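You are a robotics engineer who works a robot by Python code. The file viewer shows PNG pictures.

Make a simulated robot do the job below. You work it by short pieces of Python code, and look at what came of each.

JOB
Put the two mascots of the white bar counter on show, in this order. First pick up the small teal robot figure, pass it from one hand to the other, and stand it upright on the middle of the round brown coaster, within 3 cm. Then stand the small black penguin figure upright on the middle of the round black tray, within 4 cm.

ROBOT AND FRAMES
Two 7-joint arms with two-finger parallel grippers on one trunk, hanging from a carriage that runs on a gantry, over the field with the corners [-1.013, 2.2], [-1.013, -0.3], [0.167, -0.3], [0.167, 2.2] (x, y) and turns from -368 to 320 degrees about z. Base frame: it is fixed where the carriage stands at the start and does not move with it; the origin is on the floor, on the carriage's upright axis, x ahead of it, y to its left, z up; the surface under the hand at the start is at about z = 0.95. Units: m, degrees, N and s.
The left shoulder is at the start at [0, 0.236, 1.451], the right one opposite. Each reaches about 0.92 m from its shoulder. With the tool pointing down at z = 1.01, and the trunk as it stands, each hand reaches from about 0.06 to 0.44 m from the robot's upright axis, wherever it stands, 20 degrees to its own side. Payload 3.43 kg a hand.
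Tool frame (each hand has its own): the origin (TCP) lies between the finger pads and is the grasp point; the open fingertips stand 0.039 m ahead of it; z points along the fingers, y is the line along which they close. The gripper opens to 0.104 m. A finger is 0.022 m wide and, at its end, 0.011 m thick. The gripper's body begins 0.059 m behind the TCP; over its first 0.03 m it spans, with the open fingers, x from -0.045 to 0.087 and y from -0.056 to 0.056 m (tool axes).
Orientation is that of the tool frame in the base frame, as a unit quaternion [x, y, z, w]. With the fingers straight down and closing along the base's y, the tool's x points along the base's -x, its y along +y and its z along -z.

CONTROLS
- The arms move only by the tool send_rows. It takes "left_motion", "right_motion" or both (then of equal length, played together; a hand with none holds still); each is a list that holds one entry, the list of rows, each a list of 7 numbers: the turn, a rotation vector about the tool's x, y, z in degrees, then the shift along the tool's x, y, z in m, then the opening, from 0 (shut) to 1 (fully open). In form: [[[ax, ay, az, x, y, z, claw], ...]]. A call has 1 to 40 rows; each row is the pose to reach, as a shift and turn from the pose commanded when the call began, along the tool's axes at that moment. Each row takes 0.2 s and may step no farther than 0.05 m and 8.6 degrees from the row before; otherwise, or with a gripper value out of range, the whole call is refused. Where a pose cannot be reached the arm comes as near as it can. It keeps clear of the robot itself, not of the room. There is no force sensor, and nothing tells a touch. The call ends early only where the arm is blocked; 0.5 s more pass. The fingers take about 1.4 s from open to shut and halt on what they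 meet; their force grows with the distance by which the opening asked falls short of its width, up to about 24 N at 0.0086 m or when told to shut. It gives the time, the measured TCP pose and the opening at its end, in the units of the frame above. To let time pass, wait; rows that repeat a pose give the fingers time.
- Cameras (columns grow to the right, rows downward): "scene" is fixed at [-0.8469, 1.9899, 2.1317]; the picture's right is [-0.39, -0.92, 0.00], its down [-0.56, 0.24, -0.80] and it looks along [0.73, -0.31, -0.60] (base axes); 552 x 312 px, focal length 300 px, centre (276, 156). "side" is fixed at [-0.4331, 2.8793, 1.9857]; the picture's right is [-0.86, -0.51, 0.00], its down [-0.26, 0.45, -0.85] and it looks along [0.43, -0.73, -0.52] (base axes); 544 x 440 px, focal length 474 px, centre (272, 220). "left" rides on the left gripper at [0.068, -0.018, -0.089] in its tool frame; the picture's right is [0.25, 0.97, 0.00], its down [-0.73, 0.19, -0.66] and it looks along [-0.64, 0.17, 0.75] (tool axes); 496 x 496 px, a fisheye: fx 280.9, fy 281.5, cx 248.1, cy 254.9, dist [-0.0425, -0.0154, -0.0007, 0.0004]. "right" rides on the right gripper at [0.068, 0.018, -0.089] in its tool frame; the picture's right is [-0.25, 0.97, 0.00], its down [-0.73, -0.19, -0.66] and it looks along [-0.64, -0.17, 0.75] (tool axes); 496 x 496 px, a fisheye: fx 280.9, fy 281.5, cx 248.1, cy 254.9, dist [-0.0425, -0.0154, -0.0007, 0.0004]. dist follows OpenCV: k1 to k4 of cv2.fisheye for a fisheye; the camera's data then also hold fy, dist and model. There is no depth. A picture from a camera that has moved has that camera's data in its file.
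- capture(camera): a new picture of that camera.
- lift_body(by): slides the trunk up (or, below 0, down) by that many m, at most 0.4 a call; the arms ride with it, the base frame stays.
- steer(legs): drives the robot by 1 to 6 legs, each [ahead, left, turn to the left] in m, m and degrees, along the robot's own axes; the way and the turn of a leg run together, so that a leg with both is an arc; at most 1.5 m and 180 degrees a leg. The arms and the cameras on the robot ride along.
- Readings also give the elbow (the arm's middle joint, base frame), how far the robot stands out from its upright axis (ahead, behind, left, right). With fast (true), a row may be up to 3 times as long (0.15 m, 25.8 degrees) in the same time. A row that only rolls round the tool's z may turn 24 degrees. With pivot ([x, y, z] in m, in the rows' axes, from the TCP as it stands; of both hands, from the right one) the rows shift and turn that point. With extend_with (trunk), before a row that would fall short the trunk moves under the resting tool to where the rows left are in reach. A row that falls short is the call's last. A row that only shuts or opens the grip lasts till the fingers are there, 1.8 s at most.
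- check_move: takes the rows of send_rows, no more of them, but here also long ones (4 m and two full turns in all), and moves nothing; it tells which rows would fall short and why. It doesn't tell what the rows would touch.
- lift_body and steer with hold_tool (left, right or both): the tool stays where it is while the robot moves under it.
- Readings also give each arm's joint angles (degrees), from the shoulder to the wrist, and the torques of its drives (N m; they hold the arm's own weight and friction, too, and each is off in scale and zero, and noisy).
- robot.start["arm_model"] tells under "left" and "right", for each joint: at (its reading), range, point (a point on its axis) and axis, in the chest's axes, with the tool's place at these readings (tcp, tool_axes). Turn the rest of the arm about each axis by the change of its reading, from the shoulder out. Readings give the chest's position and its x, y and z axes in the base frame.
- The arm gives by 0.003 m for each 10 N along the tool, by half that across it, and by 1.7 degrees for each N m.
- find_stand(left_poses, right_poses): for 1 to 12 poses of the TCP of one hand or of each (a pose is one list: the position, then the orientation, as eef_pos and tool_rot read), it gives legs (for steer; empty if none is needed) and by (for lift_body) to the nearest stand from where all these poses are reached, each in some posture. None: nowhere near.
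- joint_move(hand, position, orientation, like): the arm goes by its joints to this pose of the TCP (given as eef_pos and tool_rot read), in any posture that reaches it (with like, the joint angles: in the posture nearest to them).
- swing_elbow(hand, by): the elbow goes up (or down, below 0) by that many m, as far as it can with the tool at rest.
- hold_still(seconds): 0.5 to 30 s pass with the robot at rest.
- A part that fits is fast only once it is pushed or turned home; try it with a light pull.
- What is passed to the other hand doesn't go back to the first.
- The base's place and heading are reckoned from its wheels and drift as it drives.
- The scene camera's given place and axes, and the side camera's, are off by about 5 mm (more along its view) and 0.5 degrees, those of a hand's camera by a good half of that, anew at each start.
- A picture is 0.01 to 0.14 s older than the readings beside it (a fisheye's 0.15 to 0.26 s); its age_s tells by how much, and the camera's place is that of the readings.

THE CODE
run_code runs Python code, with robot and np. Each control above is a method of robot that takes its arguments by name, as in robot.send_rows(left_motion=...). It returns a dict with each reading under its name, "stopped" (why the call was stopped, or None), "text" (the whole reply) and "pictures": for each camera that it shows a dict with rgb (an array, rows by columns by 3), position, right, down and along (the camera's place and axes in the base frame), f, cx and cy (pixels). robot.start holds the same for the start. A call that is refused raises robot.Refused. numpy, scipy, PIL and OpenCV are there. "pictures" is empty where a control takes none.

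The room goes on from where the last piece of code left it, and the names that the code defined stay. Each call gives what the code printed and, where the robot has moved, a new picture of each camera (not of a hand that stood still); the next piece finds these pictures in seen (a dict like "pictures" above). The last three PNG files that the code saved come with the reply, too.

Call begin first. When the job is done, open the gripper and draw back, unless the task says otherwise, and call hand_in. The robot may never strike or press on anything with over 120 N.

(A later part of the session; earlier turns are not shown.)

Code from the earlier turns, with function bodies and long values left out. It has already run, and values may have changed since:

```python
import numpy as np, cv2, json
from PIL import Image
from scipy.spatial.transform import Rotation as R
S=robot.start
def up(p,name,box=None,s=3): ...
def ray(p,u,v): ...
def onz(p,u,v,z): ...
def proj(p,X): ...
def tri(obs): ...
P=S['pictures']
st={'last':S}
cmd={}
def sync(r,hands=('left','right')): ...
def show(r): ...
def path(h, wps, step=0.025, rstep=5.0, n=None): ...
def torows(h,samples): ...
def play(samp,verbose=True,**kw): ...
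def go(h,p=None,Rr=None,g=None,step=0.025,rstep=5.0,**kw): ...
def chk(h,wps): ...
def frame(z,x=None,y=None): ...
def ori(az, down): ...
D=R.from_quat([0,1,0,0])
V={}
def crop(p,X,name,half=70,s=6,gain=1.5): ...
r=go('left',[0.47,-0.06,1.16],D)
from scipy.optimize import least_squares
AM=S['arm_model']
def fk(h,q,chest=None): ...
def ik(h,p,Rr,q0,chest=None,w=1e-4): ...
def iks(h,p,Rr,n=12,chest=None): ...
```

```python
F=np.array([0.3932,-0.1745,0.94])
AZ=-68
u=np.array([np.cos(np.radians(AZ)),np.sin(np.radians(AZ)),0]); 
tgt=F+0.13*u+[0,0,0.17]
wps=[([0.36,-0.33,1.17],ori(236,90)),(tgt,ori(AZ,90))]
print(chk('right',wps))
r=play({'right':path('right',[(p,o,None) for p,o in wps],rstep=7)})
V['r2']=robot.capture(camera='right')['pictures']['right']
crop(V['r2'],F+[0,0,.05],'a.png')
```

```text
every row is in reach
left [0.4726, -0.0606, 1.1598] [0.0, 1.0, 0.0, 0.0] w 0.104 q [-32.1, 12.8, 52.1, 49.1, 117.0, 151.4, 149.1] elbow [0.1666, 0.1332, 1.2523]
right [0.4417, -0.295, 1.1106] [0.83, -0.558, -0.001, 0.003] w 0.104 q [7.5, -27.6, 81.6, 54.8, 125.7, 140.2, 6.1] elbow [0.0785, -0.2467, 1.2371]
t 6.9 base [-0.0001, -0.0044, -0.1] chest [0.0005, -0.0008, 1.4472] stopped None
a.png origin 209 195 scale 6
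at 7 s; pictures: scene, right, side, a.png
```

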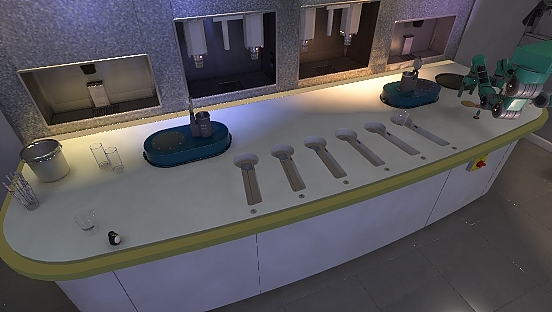

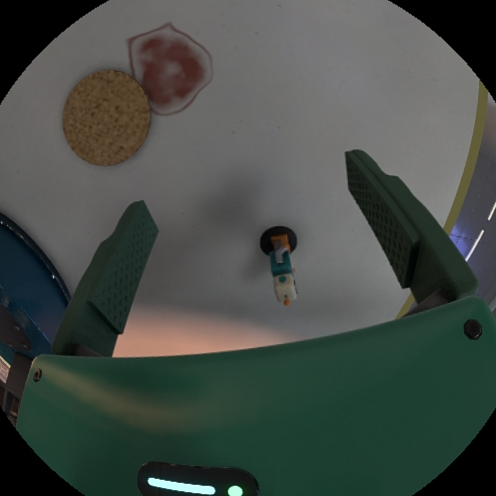

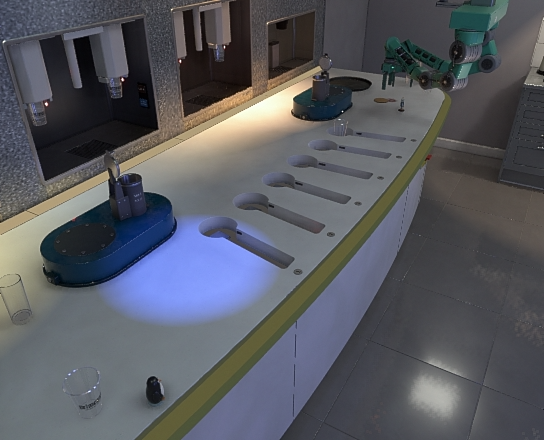

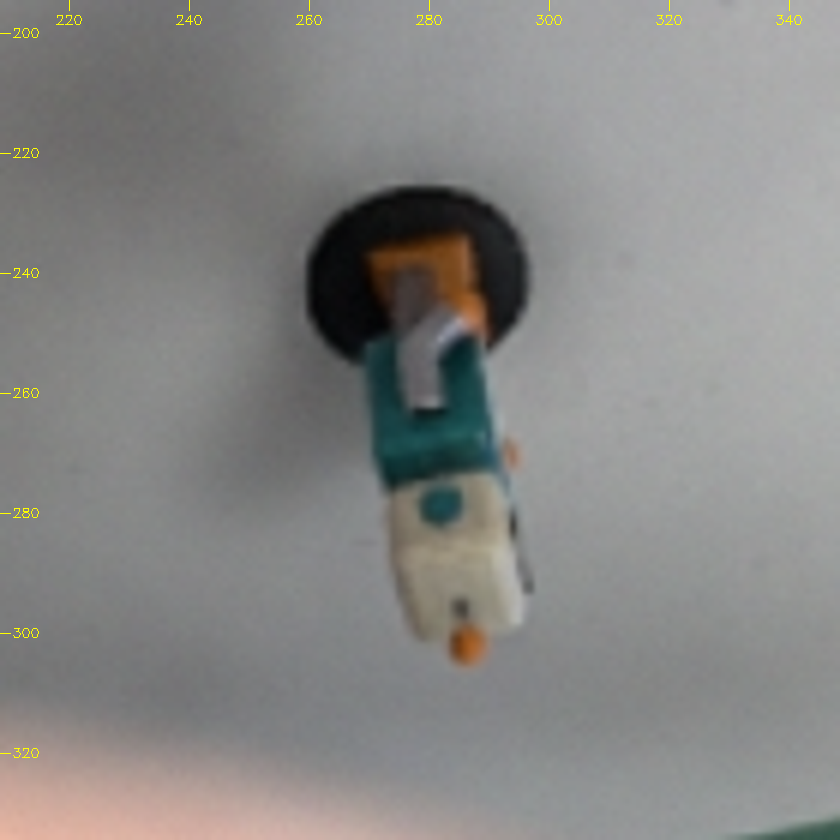

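```python
fw=np.array([u[1],-u[0],0]); print(fw)
def loc(X): d=X-F; return np.round([d@u,d@fw,X[2]],4)
def T(n,*obs):
    X,e=tri(list(obs)); print(n,X,loc(X),np.round(e,4)); return X
T('ball',(V['r1'],305.3,246),(V['r2'],286.3,302))
T('stem',(V['r1'],304,239.8),(V['r2'],285.2,294.8))
T('base',(V['r1'],292.3,195.8),(V['r2'],278,241))
T('hand-y',(V['r1'],277.3,214),(V['r2'],286.2,246.5))
T('hand+y',(V['r1'],307,196.3),(V['r2'],292.5,270))
T('ear-y',(V['r1'],289,240),(V['r2'],282,278.7))
T('shoulder-y',(V['r1'],285,230.5),(V['r2'],279.3,262))
T('coaster',(V['r1'],228,314.5),(V['r2'],107,117.5),(P['right'],286,298))
up(V['r2'],'a.png',(40,0,240,200),5);up(V['r1'],'b.png',(140,240,280,360),7);up(V['l1'],'c.png',(0,80,140,220),7)
```

```text
[-0.9272 -0.3746  0.    ]
ball [ 0.3897 -0.1718  1.0363] [-0.0038  0.0023  1.0363] [0.0005 0.0005]
stem [ 0.3898 -0.1716  1.0274] [-0.0039  0.0021  1.0274] [0.0005 0.0005]
base [ 0.3898 -0.1718  0.9462] [-0.0038  0.0022  0.9462] [0.0007 0.0007]
hand-y [ 0.3882 -0.1918  0.9799] [0.0142 0.0112 0.9799] [0.0008 0.0008]
hand+y [ 0.374  -0.1588  0.9793] [-0.0218  0.0119  0.9793] [0. 0.]
ear-y [ 0.3945 -0.1847  1.0186] [0.0099 0.0026 1.0186] [0.0013 0.0013]
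shoulder-y [ 0.3963 -0.1873  0.9995] [0.0131 0.0019 0.9995] [0.0007 0.0007]
coaster [ 0.578  -0.3062  0.9487] [ 0.1913 -0.122   0.9487] [0.0014 0.0023 0.001 ]
at 7 s; pictures: a.png, b.png, c.png
```

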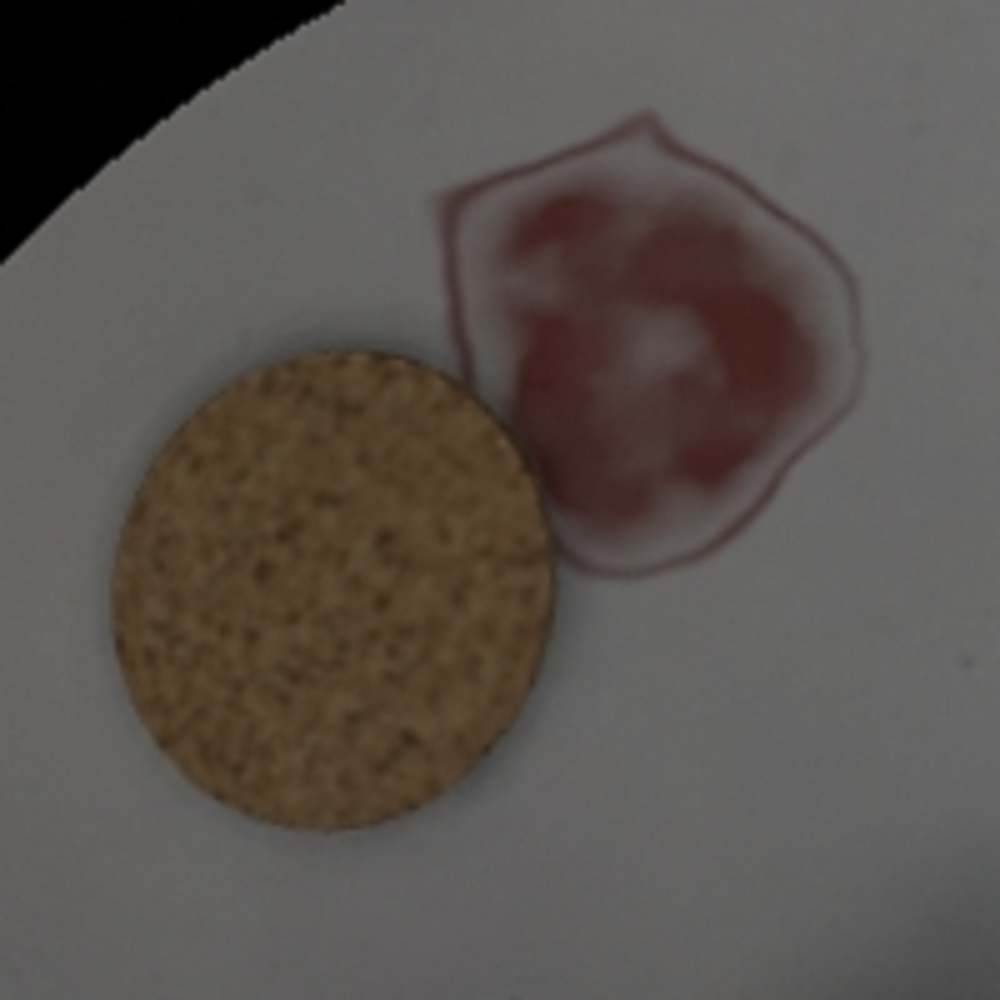

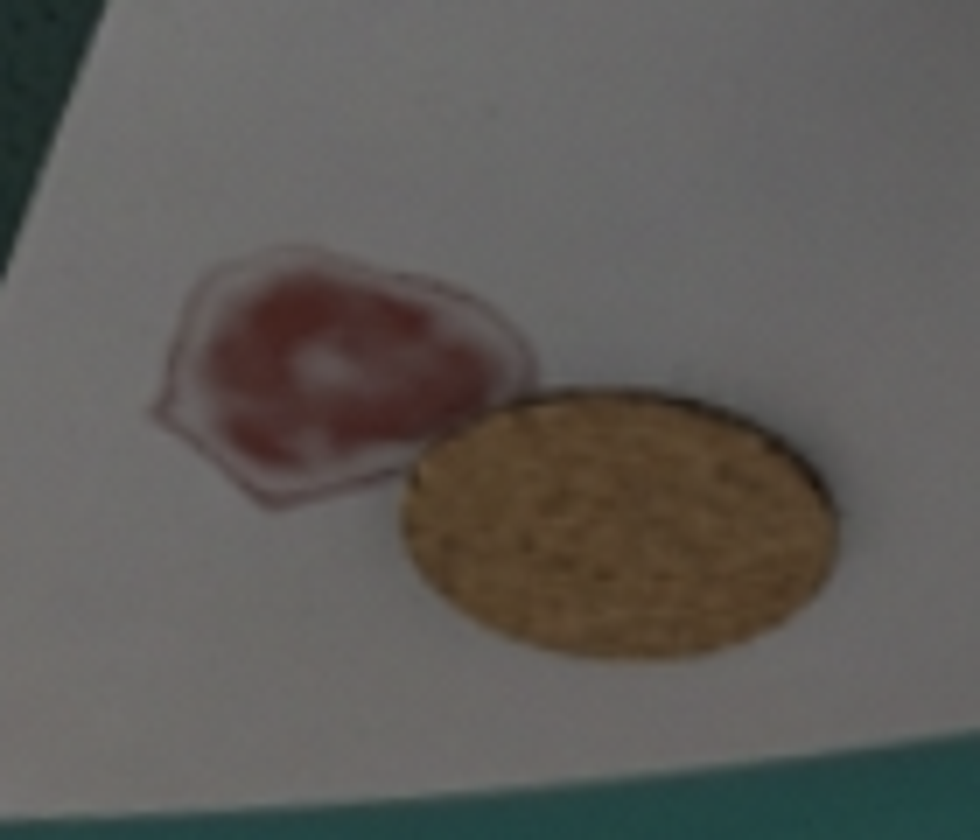

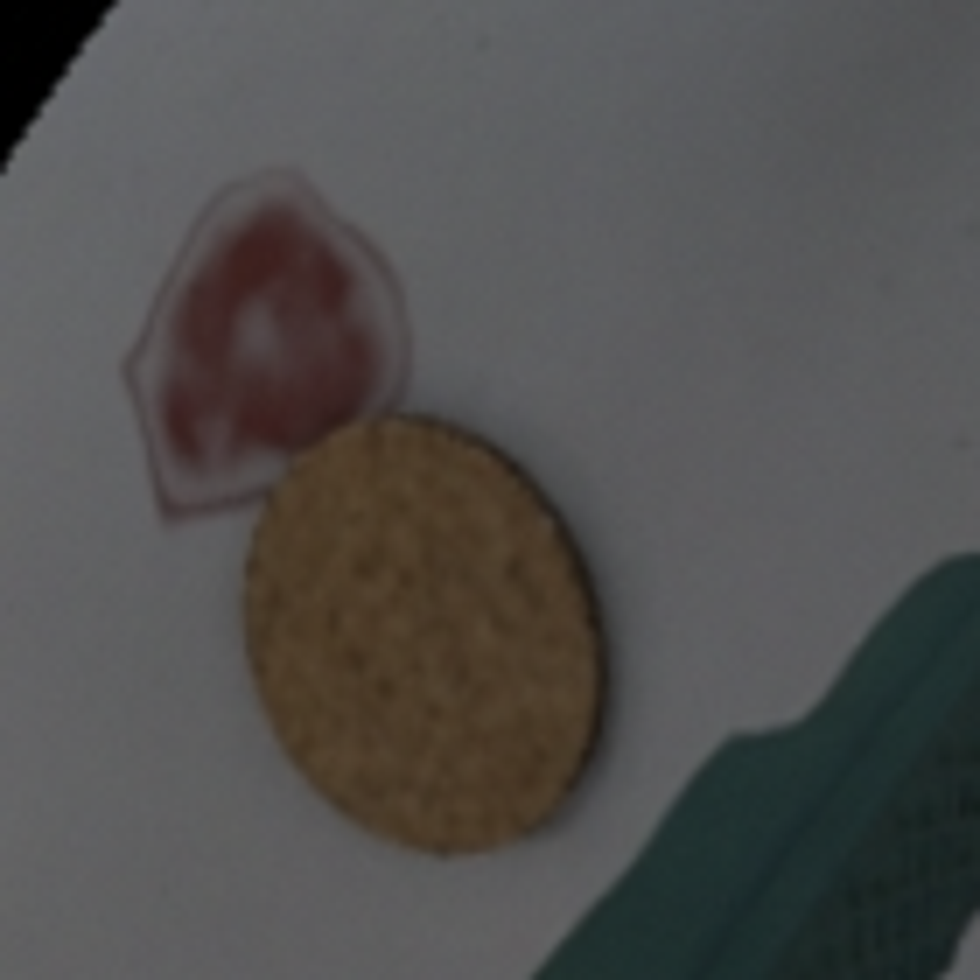

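```python
def toolpose(r,h): return np.array(r[h+'_eef_pos']),R.from_quat(r[h+'_tool_rot'])
def cropuv(p,u,v,half=30,s=8,gain=1.8,pts=()):
    u,v=int(u),int(v)
    im=Image.fromarray(np.clip(p['rgb'].astype(float)*gain,0,255).astype(np.uint8)).crop((u-half,v-half,u+half,v+half)).resize((2*half*s,2*half*s),Image.BICUBIC)
    a=np.array(im)
    for k in range((u-half)//10*10+10,u+half,10):
        x=int((k-(u-half)+.5)*s); cv2.line(a,(x,0),(x,10),(255,255,0),1); cv2.putText(a,str(k),(x-14,24),0,0.45,(255,255,0),1)
    for k in range((v-half)//10*10+10,v+half,10):
        y=int((k-(v-half)+.5)*s); cv2.line(a,(0,y),(10,y),(255,255,0),1); cv2.putText(a,str(k),(12,y+4),0,0.45,(255,255,0),1)
    for q in pts: cv2.circle(a,(int((q[0]-(u-half)+.5)*s),int((q[1]-(v-half)+.5)*s)),3,(255,0,0),-1)
    return a
rows=[]
for h,key in(('right','r2'),('left','l1')):
    p,Rr=toolpose(st['last'],h); ims=[]
    for sy in(-1,1):
        pts=[proj(V[key],p+Rr.apply([sx*0.011,sy*0.052,0.039])) for sx in(-1,1)]
        print(h,sy,pts); c=np.mean(pts,0)
        ims.append(cropuv(V[key],c[0],c[1],half=35,s=7,pts=pts))
    rows.append(np.hstack(ims))
Image.fromarray(np.vstack(rows)).save('a.png')
```

```text
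right -1 [array([167.2571, 231.6374]), array([151.5471, 200.5524])]
right 1 [array([348.0696, 192.8987]), array([344.7907, 155.7443])]
left -1 [array([149.657 , 193.7629]), array([153.0719, 156.6459])]
left 1 [array([330.0103, 232.685 ]), array([345.7456, 201.7111])]
at 7 s; pictures: a.png
```

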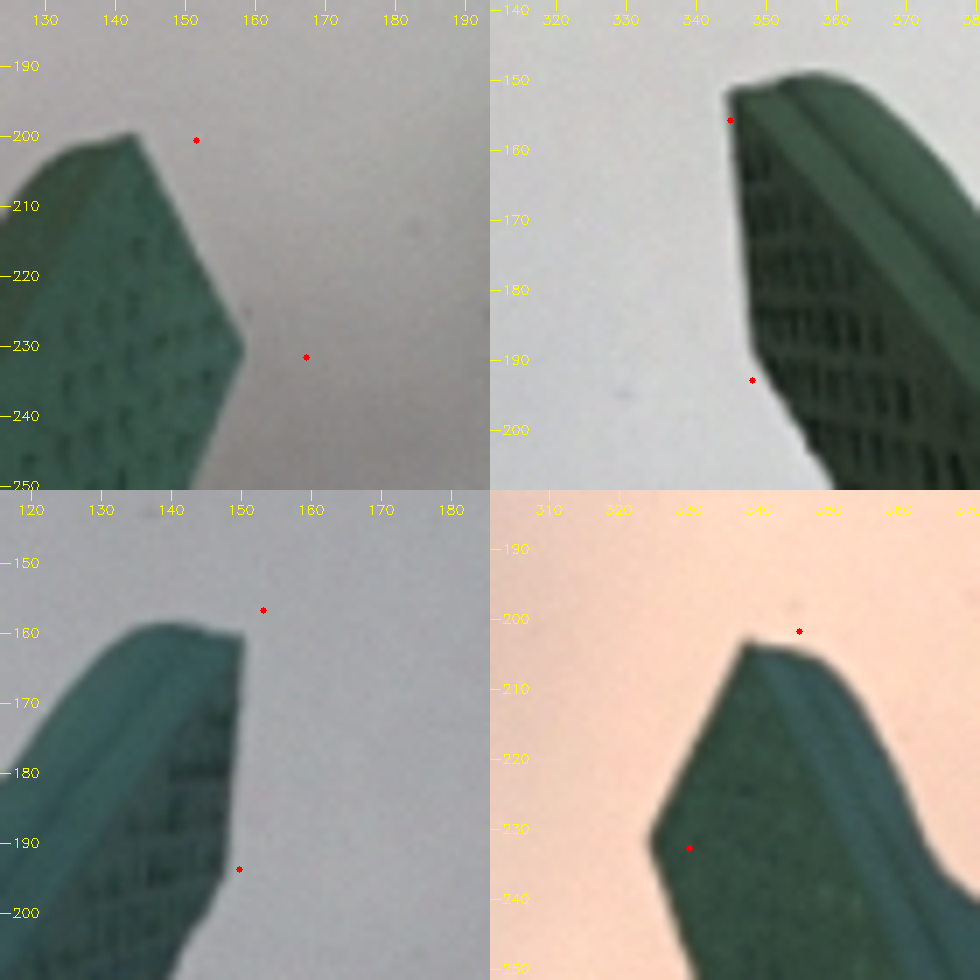

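```python
V['r0']=P['right'];V['l0']=P['left']
def camof(k): return 'right' if k[0]=='r' else 'left'
TC={}
for h in('left','right'):
    p,Rr=toolpose(S,h); c=dict(P[h]); c['position']=Rr.inv().apply(P[h]['position']-p)
    for a in('right','down','along'): c[a]=Rr.inv().apply(P[h][a])
    TC[h]=c; print(h,c['position'],c['right'],c['down'],c['along'])
def corr(p,d):
    M=np.c_[p['right'],p['down'],p['along']]; q=dict(p)
    q['position']=p['position']+M@d[3:]; M2=M@R.from_rotvec(d[:3]).as_matrix()
    q['right'],q['down'],q['along']=M2.T; return q
tips={'right':[((-.011,-.052,.039),(158.6,230.6)),((.011,-.052,.039),(143,199.5)),((-.011,.052,.039),(348,189)),((.011,.052,.039),(344.3,151.5))],
      'left':[((-.011,-.052,.039),(148,194)),((.011,-.052,.039),(150.5,160.3)),((-.011,.052,.039),(324,232)),((.011,.052,.039),(338,202.8))]}
OBS={'ball':{'r1':(305.3,246),'r2':(286.3,302),'l1':(130.5,34.5),'l0':(157,37)},
 'base':{'r1':(292.3,195.8),'r2':(278,241),'l1':(161.5,37.7)},
 'hand-y':{'r1':(277.3,214),'r2':(286.2,246.5)},
 'hand+y':{'r1':(307,196.3),'r2':(292.5,270),'l1':(168,23.5)},
 'ear+y':{'r1':(315,228),'l1':(151.5,30.5)},
 'st1':{'r2':(40+650/5-.5,113/5-.5),'r1':(140+152/7-.5,240+410/7-.5),'l1':(124/7-.5,80+370/7-.5),'l0':(169/4-.5,473/4-.5),'r0':(668/3-.5,130+462/3-.5)},
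 'st2':{'r2':(40+440/5-.5,198/5-.5),'r1':(140+275/7-.5,240+510/7-.5),'l1':(166/7-.5,80+523/7-.5),'l0':(189/4-.5,551/4-.5),'r0':(712/3-.5,130+502/3-.5)},
}
DC={'left':np.zeros(6),'right':np.zeros(6)}
def BA(verbose=True):
    names=list(OBS); X0=[tri([(V[k],*uv) for k,uv in OBS[n].items()])[0] for n in names]
    def f(x):
        d={'left':x[:6],'right':x[6:12]}; res=[]
        for h in d:
            res+=list(d[h][:3]/np.radians(.3))+list(d[h][3:]/.003)
            c=corr(TC[h],d[h])
            for X,uv in tips[h]: res+=list((proj(c,X)-uv)/1.0)
        for i,n in enumerate(names):
            for k,uv in OBS[n].items(): res+=list((proj(corr(V[k],d[camof(k)]),x[12+3*i:15+3*i])-uv)/1.0)
        return np.array(res)
    s=least_squares(f,np.r_[np.zeros(12),np.ravel(X0)],x_scale=0.003,loss='soft_l1')
    DC['left'],DC['right']=s.x[:6],s.x[6:12]
    PT={n:s.x[12+3*i:15+3*i] for i,n in enumerate(names)}
    if verbose:
        for h in DC: print(h,np.degrees(DC[h][:3]),DC[h][3:]*1000)
        print('rms',np.sqrt(np.mean(s.fun**2)),'max',abs(s.fun).max())
        for n in PT: print(n,PT[n],loc(PT[n]))
    return PT
def C(k): return corr(V[k],DC[camof(k)])
PT=BA()
```

```text
left [ 0.0664 -0.0187 -0.0891] [ 0.2529  0.9675 -0.0001] [-0.7288  0.1904 -0.6577] [-0.6362  0.1664  0.7533]
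right [ 0.0673  0.0176 -0.0879] [-0.2511  0.9679 -0.0002] [-0.7291 -0.1893 -0.6577] [-0.6366 -0.1649  0.7533]
left [-0.1097  0.2013 -0.1395] [ 3.401  -1.2131 -5.3523]
right [0.0605 0.1094 0.3917] [1.3605 0.2789 6.0004]
rms 0.8301284642129182 max 2.143567405086401
ball [ 0.3899 -0.1719  1.0362] [-0.0036  0.0021  1.0362]
base [ 0.3896 -0.1718  0.9483] [-0.0039  0.0024  0.9483]
hand-y [ 0.3879 -0.1913  0.9812] [0.0136 0.0112 0.9812]
hand+y [ 0.3743 -0.1591  0.9809] [-0.0214  0.0117  0.9809]
ear+y [ 0.3853 -0.1595  1.0205] [-0.0169  0.0017  1.0205]
st1 [ 0.5193 -0.3978  0.9424] [ 0.2543 -0.0333  0.9424]
st2 [ 0.5562 -0.3831  0.9446] [ 0.2545 -0.0729  0.9446]
at 7 s; pictures: none, as the robot has not moved
```

```python
F=np.array([0.3898,-0.1718,0.9435])
RL=ori(AZ,25); zl=RL.apply([0,0,1])
G=F+[0,0,0.047]
poses=[G-0.15*zl+[0,0,.08],G-0.10*zl,G-0.028*zl,G-0.028*zl+[0,0,0.08],G-0.12*zl+[0,0,0.08]]
for q in ([-26,-54,65,81,-149,61,-74],[-26,-53,64,83,64,-61,139]):
    for p in poses:
        q,e=ik('left',p,RL,q); print(np.round(p,3),np.round(q),round(e,4),np.round(fk('left',q)[2][2:,2],3))
print(tri([(P['side'],326,55),(P['scene'],418,62)]), tri([(P['side'],340,126),(P['scene'],401,117)]))
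```

```text
[ 0.339 -0.046  1.134] [ -21.  -61.   65.   94. -145.   66.  -79.] 0.0 [1.369 1.21  1.19  1.225 1.195]
[ 0.356 -0.088  1.033] [ -27.  -51.   63.   73. -135.   51.  -84.] 0.0 [1.345 1.195 1.147 1.123 1.094]
[ 0.38  -0.148  1.002] [ -33.  -34.   53.   64. -135.   44.  -78.] 0.0 [1.313 1.173 1.122 1.093 1.063]
[ 0.38  -0.148  1.082] [ -33.  -38.   57.   76. -147.   52.  -67.] 0.0 [1.319 1.179 1.152 1.173 1.143]
[ 0.349 -0.071  1.121] [ -25.  -52.   57.   94. -147.   64.  -74.] 0.0 [1.347 1.189 1.171 1.212 1.182]
[ 0.339 -0.046  1.134] [-21. -60.  64.  95.  71. -67. 138.] 0.0 [1.367 1.208 1.188 1.225 1.195]
[ 0.356 -0.088  1.033] [-27. -50.  61.  74.  72. -52. 124.] 0.0 [1.343 1.191 1.144 1.123 1.094]
[ 0.38  -0.148  1.002] [-33. -33.  51.  66.  68. -44. 126.] 0.0 [1.312 1.17  1.12  1.093 1.063]
[ 0.38  -0.148  1.082] [-33. -37.  55.  77.  60. -53. 141.] 0.0 [1.318 1.176 1.149 1.173 1.143]
[ 0.349 -0.071  1.121] [-25. -50.  55.  95.  67. -64. 141.] 0.0 [1.344 1.186 1.169 1.212 1.182]
(array([0.8093, 0.1178, 1.3272]), [0.00856147820566663, 0.008561478205666447]) (array([0.5815, 0.3797, 1.0113]), [0.005963377694600929, 0.005963377694601012])
at 7 s; pictures: none, as the robot has not moved
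```

```python
r=go('left',[0.41,0.03,1.22],D)
pA=G-0.15*zl+[0,0,.12]
qB,e=ik('left',pA,RL,[-21,-60,64,95,71,-67,138]); print(qB,e)
q0=np.array(r['left_joint angles'])
for t in np.linspace(0,1,11):
    a,b,_=fk('left',q0+(qB-q0)*t); print(np.round(a,3),np.round(a+b.apply([0,0,.039]),3))
```

```text
left [0.4114, 0.0315, 1.2198] [0.0, 1.0, 0.0, 0.0] w 0.104 q [-26.4, -19.6, 86.6, 51.3, 104.8, 165.0, 131.2] elbow [0.1006, 0.1892, 1.289]
right [0.4422, -0.2954, 1.1094] [0.829, -0.56, -0.001, 0.002] w 0.104 q [7.5, -24.1, 71.3, 61.5, 126.0, 139.9, 6.5] elbow [0.0785, -0.2467, 1.2371]
t 8.5 base [-0.0001, -0.0044, -0.1] chest [-0.0005, 0.0006, 1.469] stopped None
[-20.9434 -60.4617  64.6286  96.6537  70.0667 -68.3211 140.9494] 7.481857256741476e-09
[0.41  0.032 1.219] [0.41  0.032 1.18 ]
[0.454 0.106 1.211] [0.463 0.117 1.175]
[0.496 0.16  1.233] [0.514 0.18  1.205]
[0.53  0.186 1.274] [0.557 0.209 1.258]
[0.552 0.18  1.32 ] [0.585 0.2   1.316]
[0.557 0.145 1.356] [0.594 0.157 1.362]
[0.545 0.089 1.37 ] [0.582 0.089 1.381]
[0.514 0.028 1.355] [0.549 0.015 1.366]
[ 0.467 -0.023  1.312] [ 0.497 -0.048  1.317]
[ 0.407 -0.051  1.247] [ 0.429 -0.083  1.243]
[ 0.339 -0.046  1.174] [ 0.352 -0.079  1.157]
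at 9 s; pictures: scene, left, side
```

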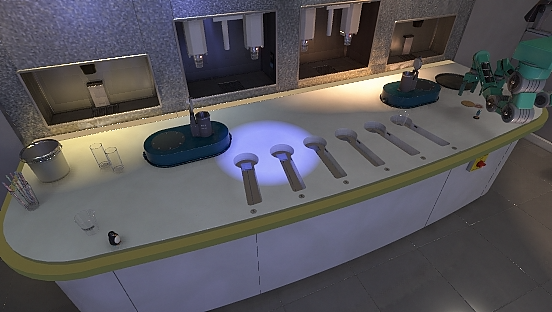

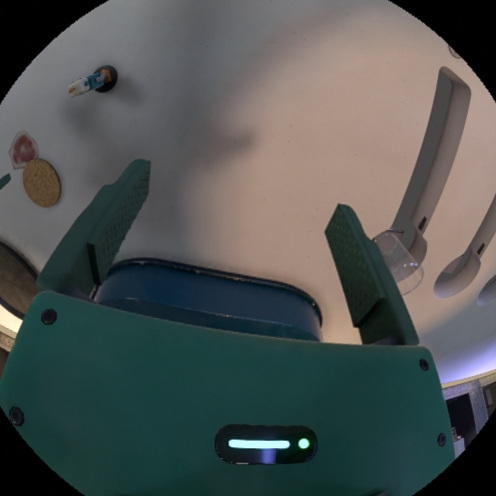

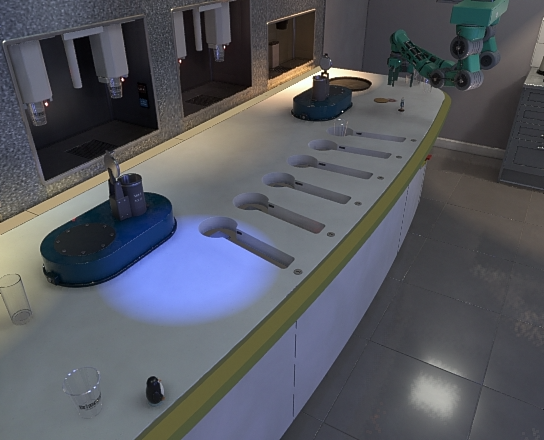

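```python
r=robot.joint_move(hand='left',position=list(map(float,pA)),orientation=list(map(float,RL.as_quat())),like=list(map(float,qB)))
print(r['text']); sync(r,('left',))
V['l2']=robot.capture(camera='left')['pictures']['left']
crop(C('l2'),F+[0,0,.05],'a.png')
```

```text
clock: 14.1
left_eef_pos: [0.3392, -0.0454, 1.1741]
left_tool_rot: [0.698, -0.472, 0.447, 0.301]
left_width: 0.104
left_joint angles: [-20.8, -63.3, 68.4, 95.6, 70.4, -68.2, 140.5]
left_joint torques: [-0.36, 3.87, 12.51, 9.49, 0.78, 0.73, 0.14]
left_elbow: [-0.0887, 0.2698, 1.2341]
right_eef_pos: [0.4422, -0.2952, 1.1097]
right_tool_rot: [0.829, -0.56, -0.001, 0.002]
right_width: 0.104
right_joint angles: [7.5, -24.6, 73.2, 60.6, 125.3, 140.9, 5.8]
right_joint torques: [-0.11, 12.3, 17.05, 10.51, -0.12, -0.07, 0.03]
right_elbow: [0.0768, -0.2475, 1.2349]
trunk travel left (down, up): [-0.482, 0.158]
robot x, y, heading: [-0.0001, -0.0044, -0.1]
stands out: [0.508, 0.219, 0.361, 0.39]
chest position: [-0.0006, -0.0017, 1.4613]
chest axes: [[1.0, 0.0, 0.0], [0.0, 1.0, 0.0], [0.0, 0.0, 1.0]]
a.png origin 153 138 scale 6
at 14 s; pictures: scene, left, side, a.png
```

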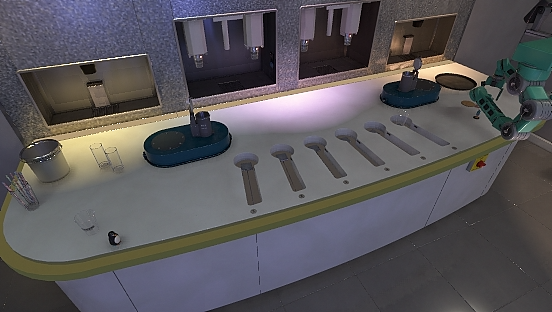

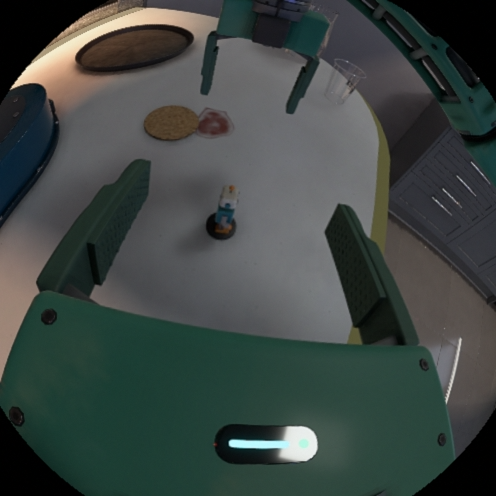

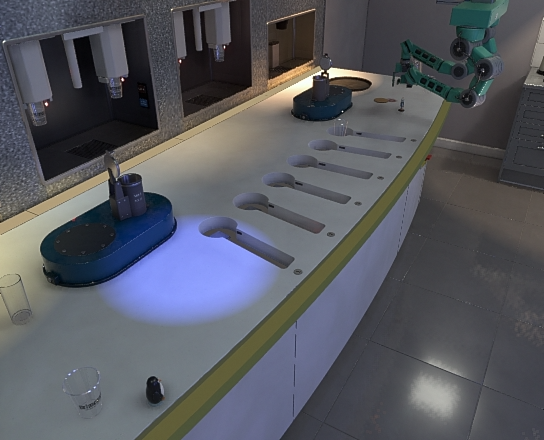

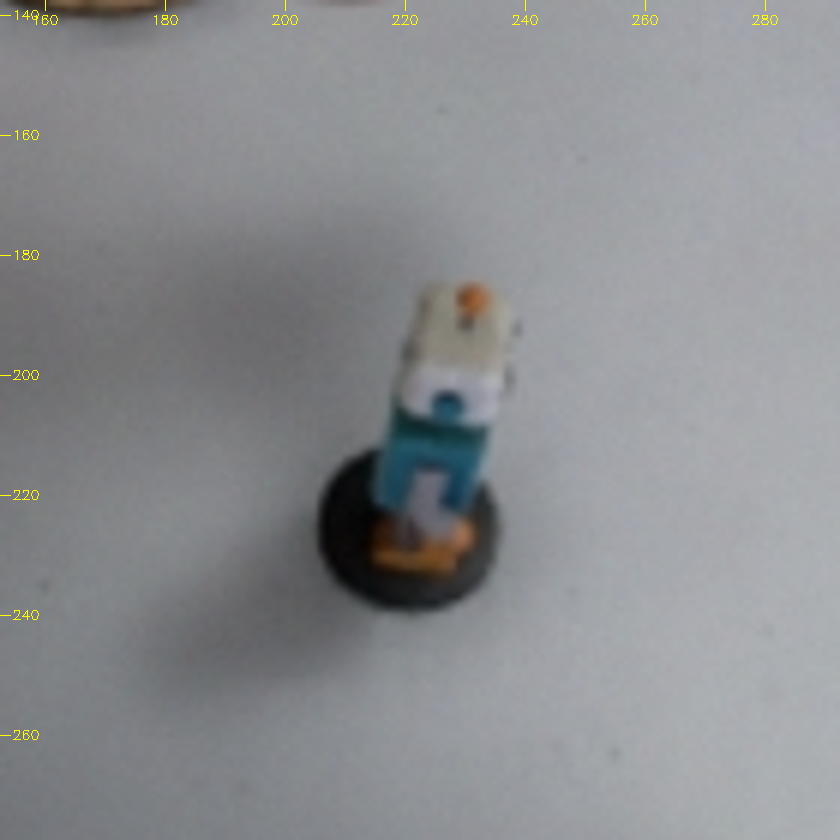

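```python
OBS['ball']['l2']=(231.3,187.2);OBS['base']['l2']=(220.6,224.6);OBS['ear+y']['l2']=(227,205);OBS['hand+y']['l2']=(228.7,226.5)
r=go('left',G-0.10*zl,RL,step=0.02)
V['l3']=robot.capture(camera='left')['pictures']['left']
crop(C('l3'),F+[0,0,.05],'a.png',half=70,s=7)
for n in PT: print(n,proj(C('l3'),PT[n]))
```

```text
left [0.3545, -0.0903, 1.0322] [0.7, -0.471, 0.444, 0.301] w 0.104 q [-27.3, -45.8, 53.9, 77.8, 71.4, -51.8, 125.2] elbow [-0.0499, 0.2622, 1.1871]
right [0.4422, -0.2952, 1.1096] [0.829, -0.56, 0.0, 0.003] w 0.104 q [7.5, -25.9, 76.8, 58.2, 125.3, 140.7, 5.9] elbow [0.0768, -0.2475, 1.2349]
t 16.2 base [-0.0001, -0.0044, -0.1] chest [-0.0009, -0.0003, 1.4547] stopped None
a.png origin 172 85 scale 7
ball [257.5559 110.5501]
base [230.3974 191.141 ]
hand-y [252.374  153.1185]
hand+y [248.1456 187.3669]
ear+y [248.3639 141.3325]
st1 [232.7547  59.1162]
st2 [207.4845  53.3053]
at 16 s; pictures: scene, left, side, a.png
```

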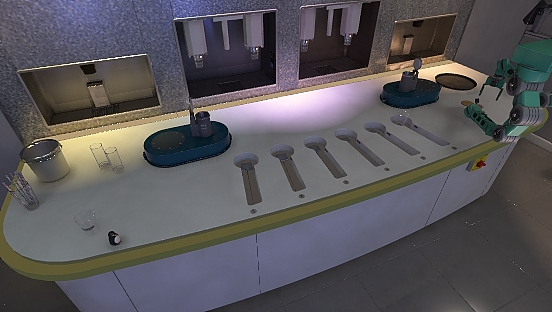

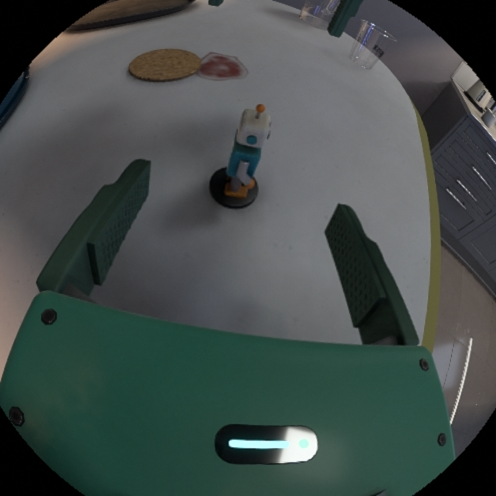

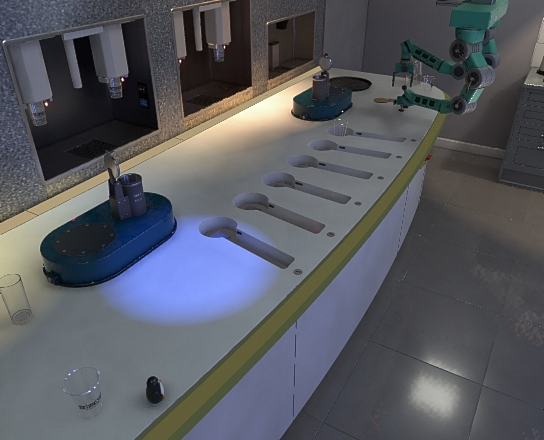

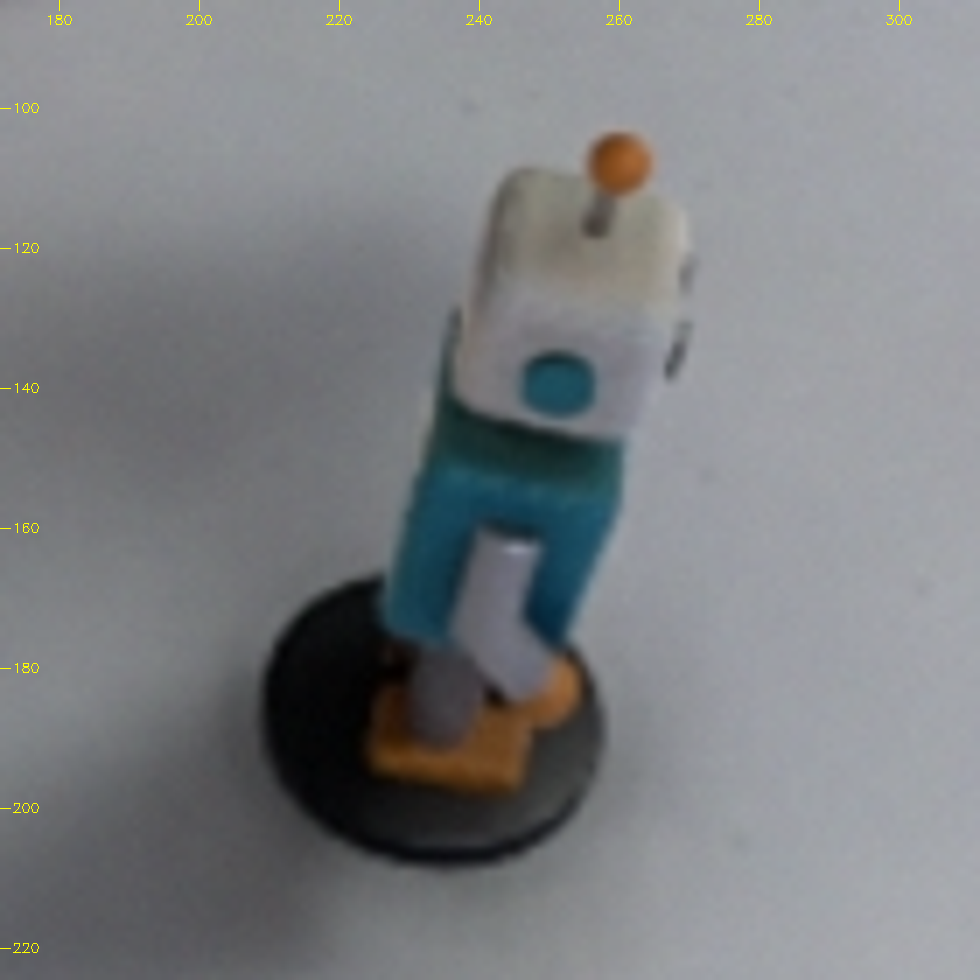

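```python
OBS['ball']['l3']=(260,107.7);OBS['base']['l3']=(233.6,186.3);OBS['ear+y']['l3']=(251.3,139.3);OBS['hand+y']['l3']=(249.5,183.2)
OBS['stem']={'l3':(256.3,117.5),'r1':(304,239.8),'r2':(285.2,294.8),'l2':(230.2,191.5)}
PT=BA()
def onplane(p,uv,X0,n):
    o,d=ray(p,*uv); return o+d*((X0-o)@n)/(d@n)
for n,uv,a in [('torso bot back',(227,175),-.0135),('torso bot front',(252,177),-.0135),('torso top back',(232,151),-.0135),('torso top front',(260,155),-.0135),('head bot back',(236.5,142),-.011),('head bot front',(262,147.5),-.011),('head top back',(240,126),-.011),('head top front',(268,130),-.011),('base near bottom',(234,208.5),-.0215)]:
    print(n,loc(onplane(C('l3'),uv,F+a*u,u)))
for n,uv,a in [('torso bot back',(269.3,252),.0135),('torso bot front',(288.5,250),.0135),('torso top back',(270.5,268),.0135),('torso top front',(290.5,266),.0135),('head bot back',(273,275.5),.011),('head bot front',(292.5,273),.011),('head top back',(274,286),.011),('head top front',(294,284),.011)]:
    print(n,loc(onplane(C('r2'),uv,F+a*u,u)))
```

```text
left [ 0.0967 -0.2089 -0.3275] [ 4.4172 -0.5615 -5.2089]
right [-0.4682  0.133   0.4137] [ 1.2946 -0.7608  5.518 ]
rms 0.8489815381045405 max 2.628964031810142
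ball [ 0.3896 -0.1722  1.0384] [0.0003 0.0004 1.0384]
base [ 0.3893 -0.1728  0.9531] [0.0007 0.0008 0.9531]
hand-y [ 0.3881 -0.1914  0.9837] [0.0176 0.009  0.9837]
hand+y [ 0.3746 -0.1595  0.9842] [-0.0171  0.0095  0.9842]
ear+y [ 0.3846 -0.1598  1.0227] [-0.0131  0.0003  1.0227]
st1 [ 0.5172 -0.3957  0.9487] [ 0.2553 -0.0342  0.9487]
st2 [ 0.5532 -0.3812  0.9514] [ 0.2554 -0.0731  0.9514]
stem [ 0.3895 -0.1722  1.0301] [0.0002 0.0004 1.0301]
torso bot back [-0.0135 -0.0077  0.9841]
torso bot front [-0.0135  0.0096  0.9882]
torso top back [-0.0135 -0.0088  1.009 ]
torso top front [-0.0135  0.009   1.0115]
head bot back [-0.011  -0.0076  1.0155]
head bot front [-0.011   0.0089  1.0161]
head top back [-0.011  -0.0083  1.0293]
head top front [-0.011   0.0082  1.0317]
base near bottom [-0.0215  0.0041  0.9558]
torso bot back [ 0.0135 -0.0087  0.9818]
torso bot front [0.0135 0.0107 0.9846]
torso top back [ 0.0135 -0.0091  1.0047]
torso top front [0.0135 0.0099 1.0073]
head bot back [ 0.011  -0.0078  1.0127]
head bot front [0.011  0.0106 1.0143]
head top back [ 0.011  -0.0078  1.0258]
head top front [0.011  0.0102 1.028 ]
at 16 s; pictures: none, as the robot has not moved
```

```python
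F=np.array([0.3895,-0.1724,0.9495])
G=np.array([F[0],F[1],0.994])+0.0005*fw
def refine(h,p,Rr=None,n=2,tol=0.0012):
    for i in range(n):
        r=st['last']; e=np.array(p)-np.array(r[h+'_eef_pos'])
        if np.linalg.norm(e)<tol: break
        r=play({h:path(h,[(cmd[h]['p']+e,None,None)],n=2)},verbose=False)
    print(h,'err',np.array(st['last'][h+'_eef_pos'])-p)
r=go('left',G-0.07*zl,RL,g=0.6,step=0.01)
refine('left',G-0.07*zl)
off=cmd['left']['p']-(G-0.07*zl)
r=go('left',G-0.028*zl+off,RL,step=0.008)
refine('left',G-0.028*zl)
V['l4']=robot.capture(camera='left')['pictures']['left'];V['r3']=robot.capture(camera='right')['pictures']['right']
def marks(k,h,name,X,half=80,s=6,gain=1.5):
    p,Rr=toolpose(st['last'],h); c=proj(C(k),X)
    pts=[proj(C(k),p+Rr.apply([sx*0.011,0,z])) for sx in(-1,1) for z in np.arange(0.039,-0.02,-0.005)]
    Image.fromarray(cropuv(V[k],c[0],c[1],half,s,gain,pts)).save(name)
marks('l4','left','a.png',G);marks('r3','left','b.png',G)
for n in ['ball','ear+y','hand+y']: print(n,proj(C('l4'),PT[n]))
```

```text
left [0.3648, -0.115, 1.0224] [0.7, -0.471, 0.444, 0.301] w 0.0623 q [-30.4, -40.5, 52.9, 72.8, 69.4, -48.3, 125.8] elbow [-0.0298, 0.2549, 1.184]
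right [0.4422, -0.2954, 1.1096] [0.829, -0.56, -0.001, 0.002] w 0.104 q [7.5, -25.9, 76.8, 58.2, 125.4, 140.7, 5.9] elbow [0.0768, -0.2475, 1.2349]
t 17.4 base [-0.0001, -0.0044, -0.1] chest [-0.0008, -0.0004, 1.4547] stopped None
left err [0.001  0.0013 0.0001]
left [0.3798, -0.1487, 1.0073] [0.7, -0.471, 0.444, 0.301] w 0.0623 q [-33.5, -32.4, 50.6, 65.5, 68.1, -44.2, 125.3] elbow [-0.0009, 0.2351, 1.1745]
right [0.4423, -0.2955, 1.1096] [0.829, -0.56, 0.0, 0.003] w 0.104 q [7.5, -25.9, 76.8, 58.2, 125.3, 140.7, 5.9] elbow [0.0768, -0.2475, 1.2349]
t 20.6 base [-0.0001, -0.0044, -0.1] chest [-0.0008, -0.0004, 1.4547] stopped None
left err [ 0.0001  0.0004 -0.0007]
ball [268.0823 150.777 ]
ear+y [254.1488 200.6204]
hand+y [251.8484 252.6949]
at 21 s; pictures: scene, left, side, a.png, b.png
```

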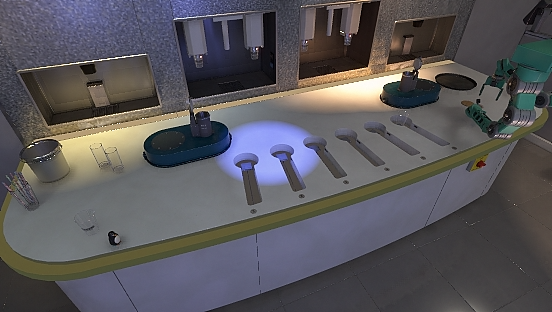

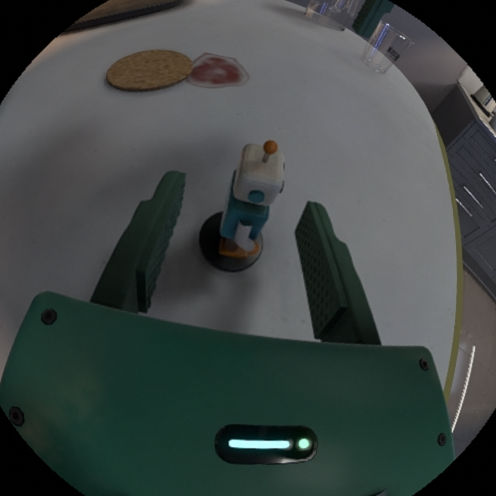

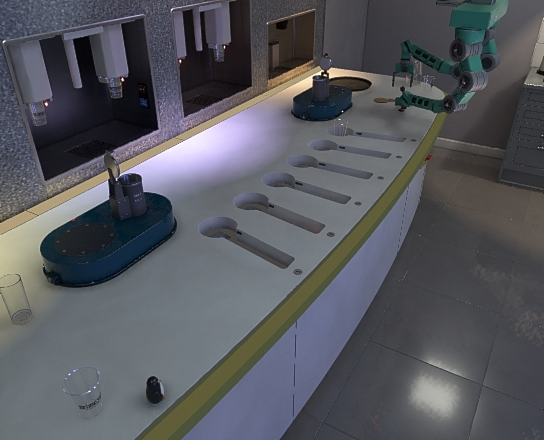

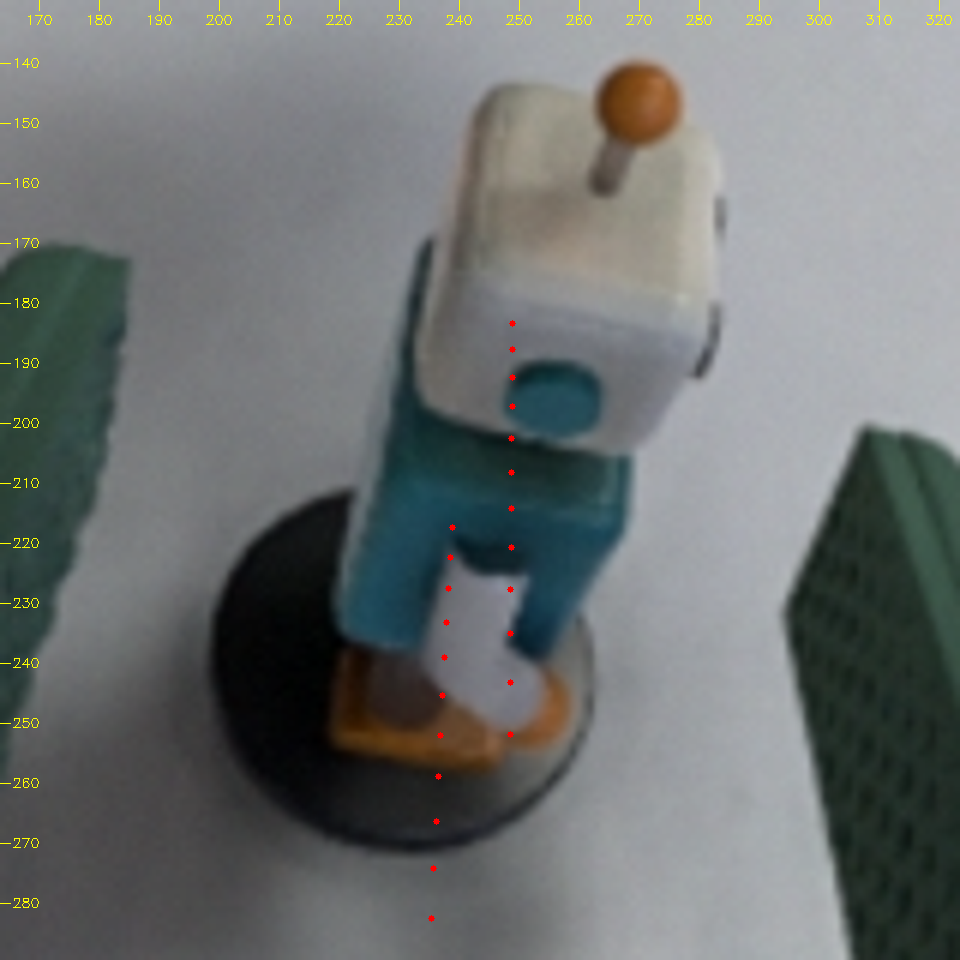

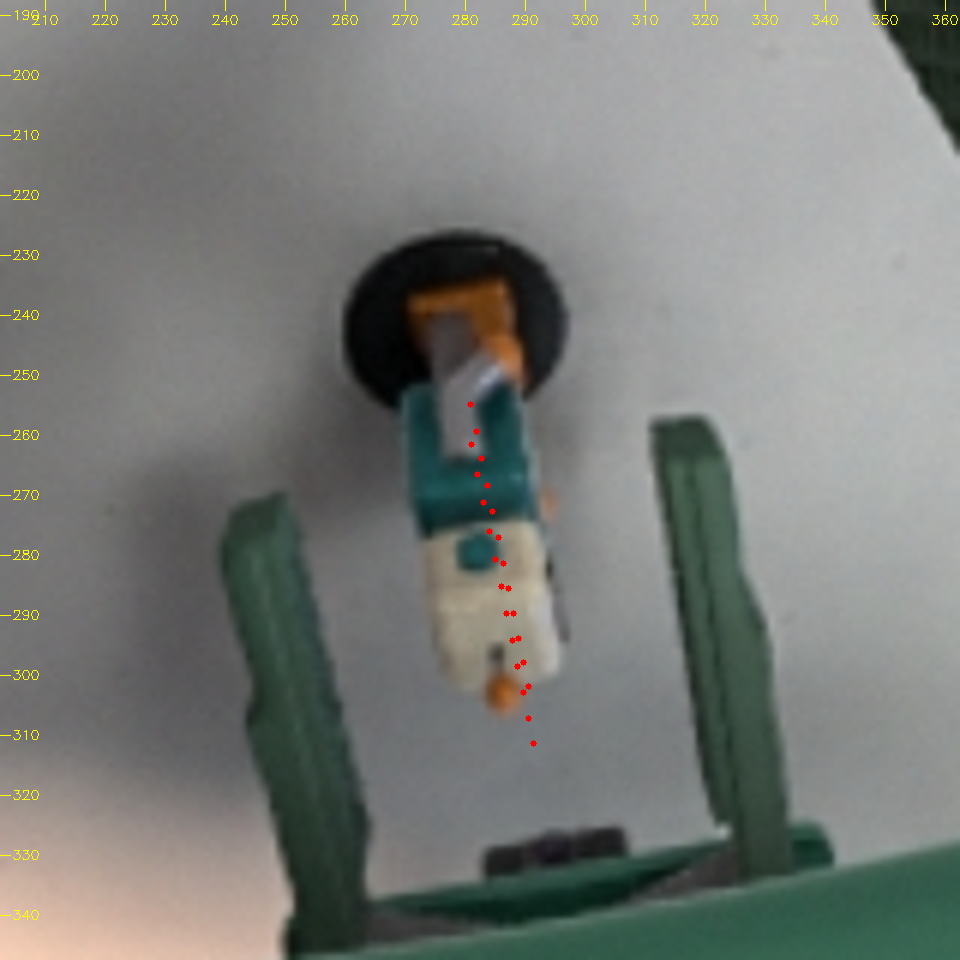

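```python
def fingerpts(h,r=None):
    r=r or st['last']; p,Rr=toolpose(r,h); w=r[h+'_width']/2
    return [p+Rr.apply([sx*0.011,sy*w,z]) for sx in(-1,1) for sy in(-1,1) for z in (0.039,0.03,0.02,0.01,0,-0.01,-0.02)]
c=proj(C('r3'),G)
Image.fromarray(cropuv(V['r3'],c[0],c[1]+25,70,7,2.0,[proj(C('r3'),X) for X in fingerpts('left')])).save('a.png')
c=proj(C('l4'),G)
Image.fromarray(cropuv(V['l4'],c[0],c[1]+25,125,4,2.0,[proj(C('l4'),X) for X in fingerpts('left')])).save('b.png')
```

```text
at 21 s; pictures: a.png, b.png
```

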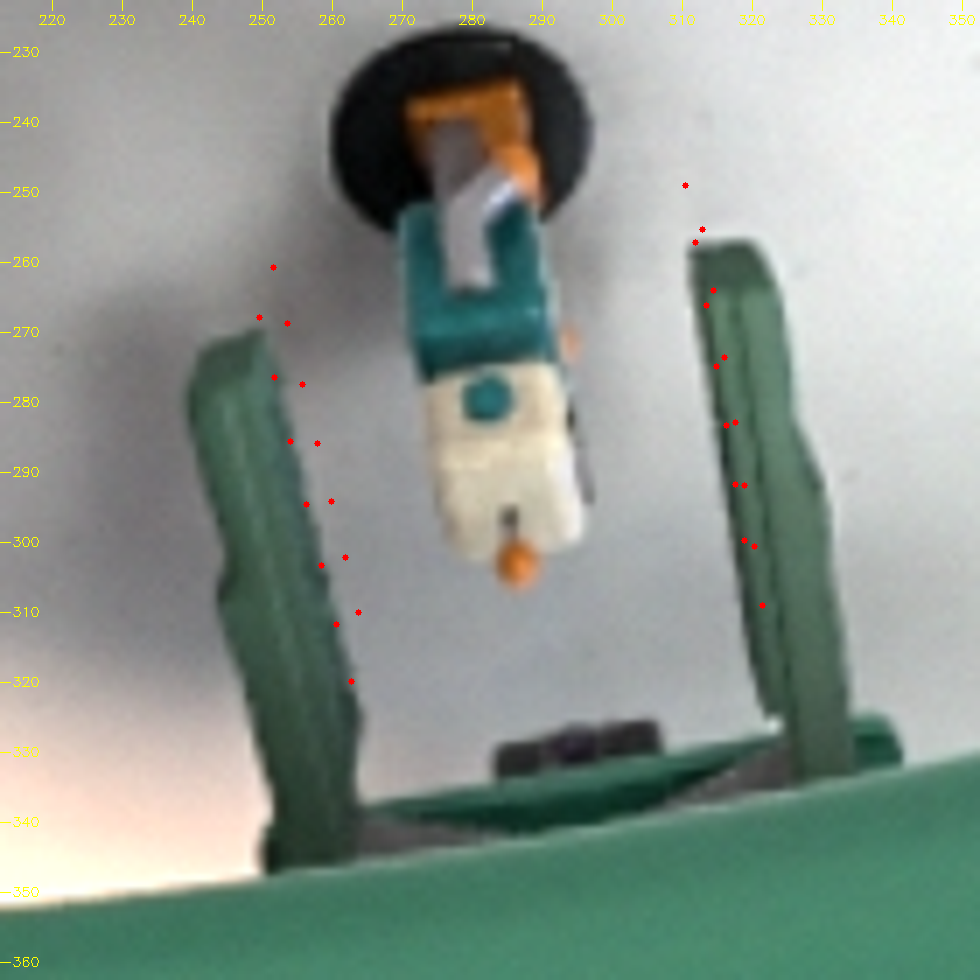

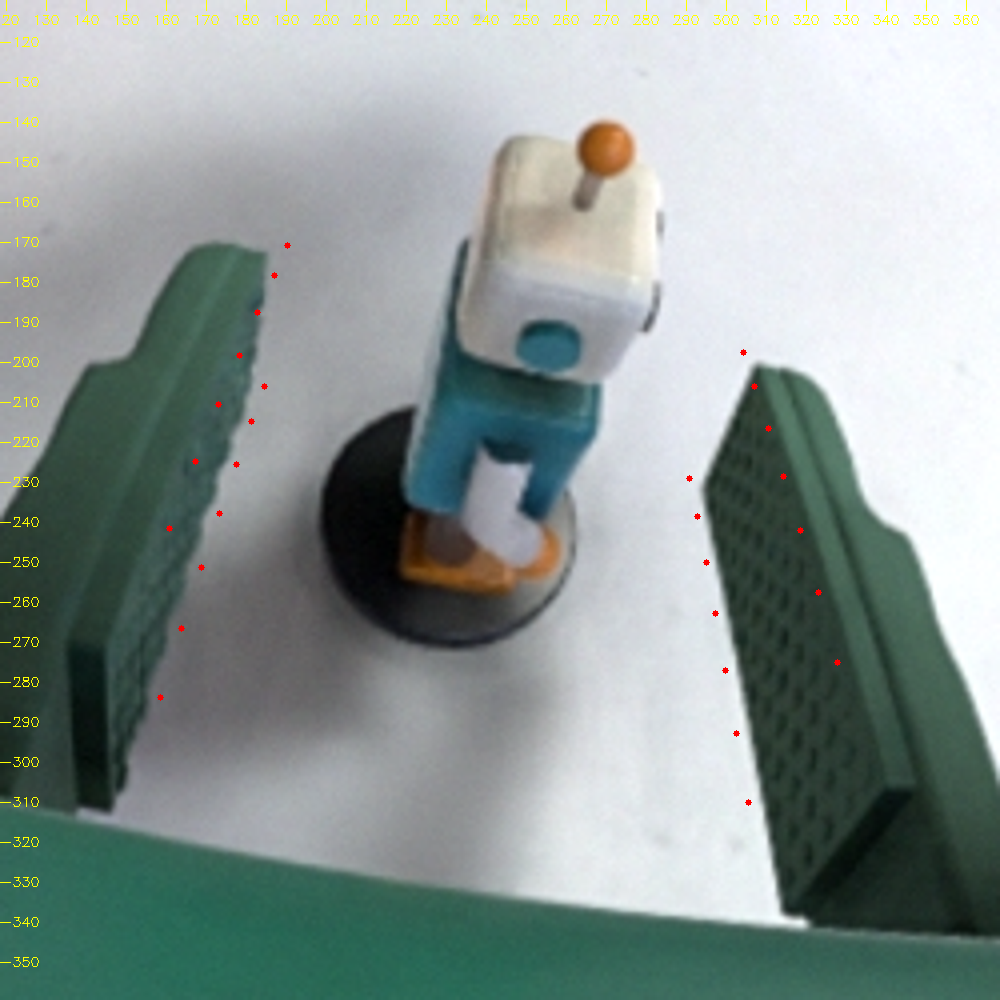

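```python
Image.fromarray(np.vstack([np.hstack([cropuv(V['r2'],108,315,35,7,3),cropuv(V['r2'],412,272,35,7,3)]),np.hstack([cropuv(V['l3'],96,265,35,7,3),cropuv(V['l3'],368,312,35,7,3)])])).save('a.png')
Image.fromarray(np.vstack([np.hstack([cropuv(V['l4'],145,290,35,7,3),cropuv(V['l4'],328,320,35,7,3)]),np.hstack([cropuv(V['l4'],180,195,35,7,2),cropuv(V['l4'],305,215,35,7,2)])])).save('b.png')
```

```text
at 21 s; pictures: a.png, b.png
```

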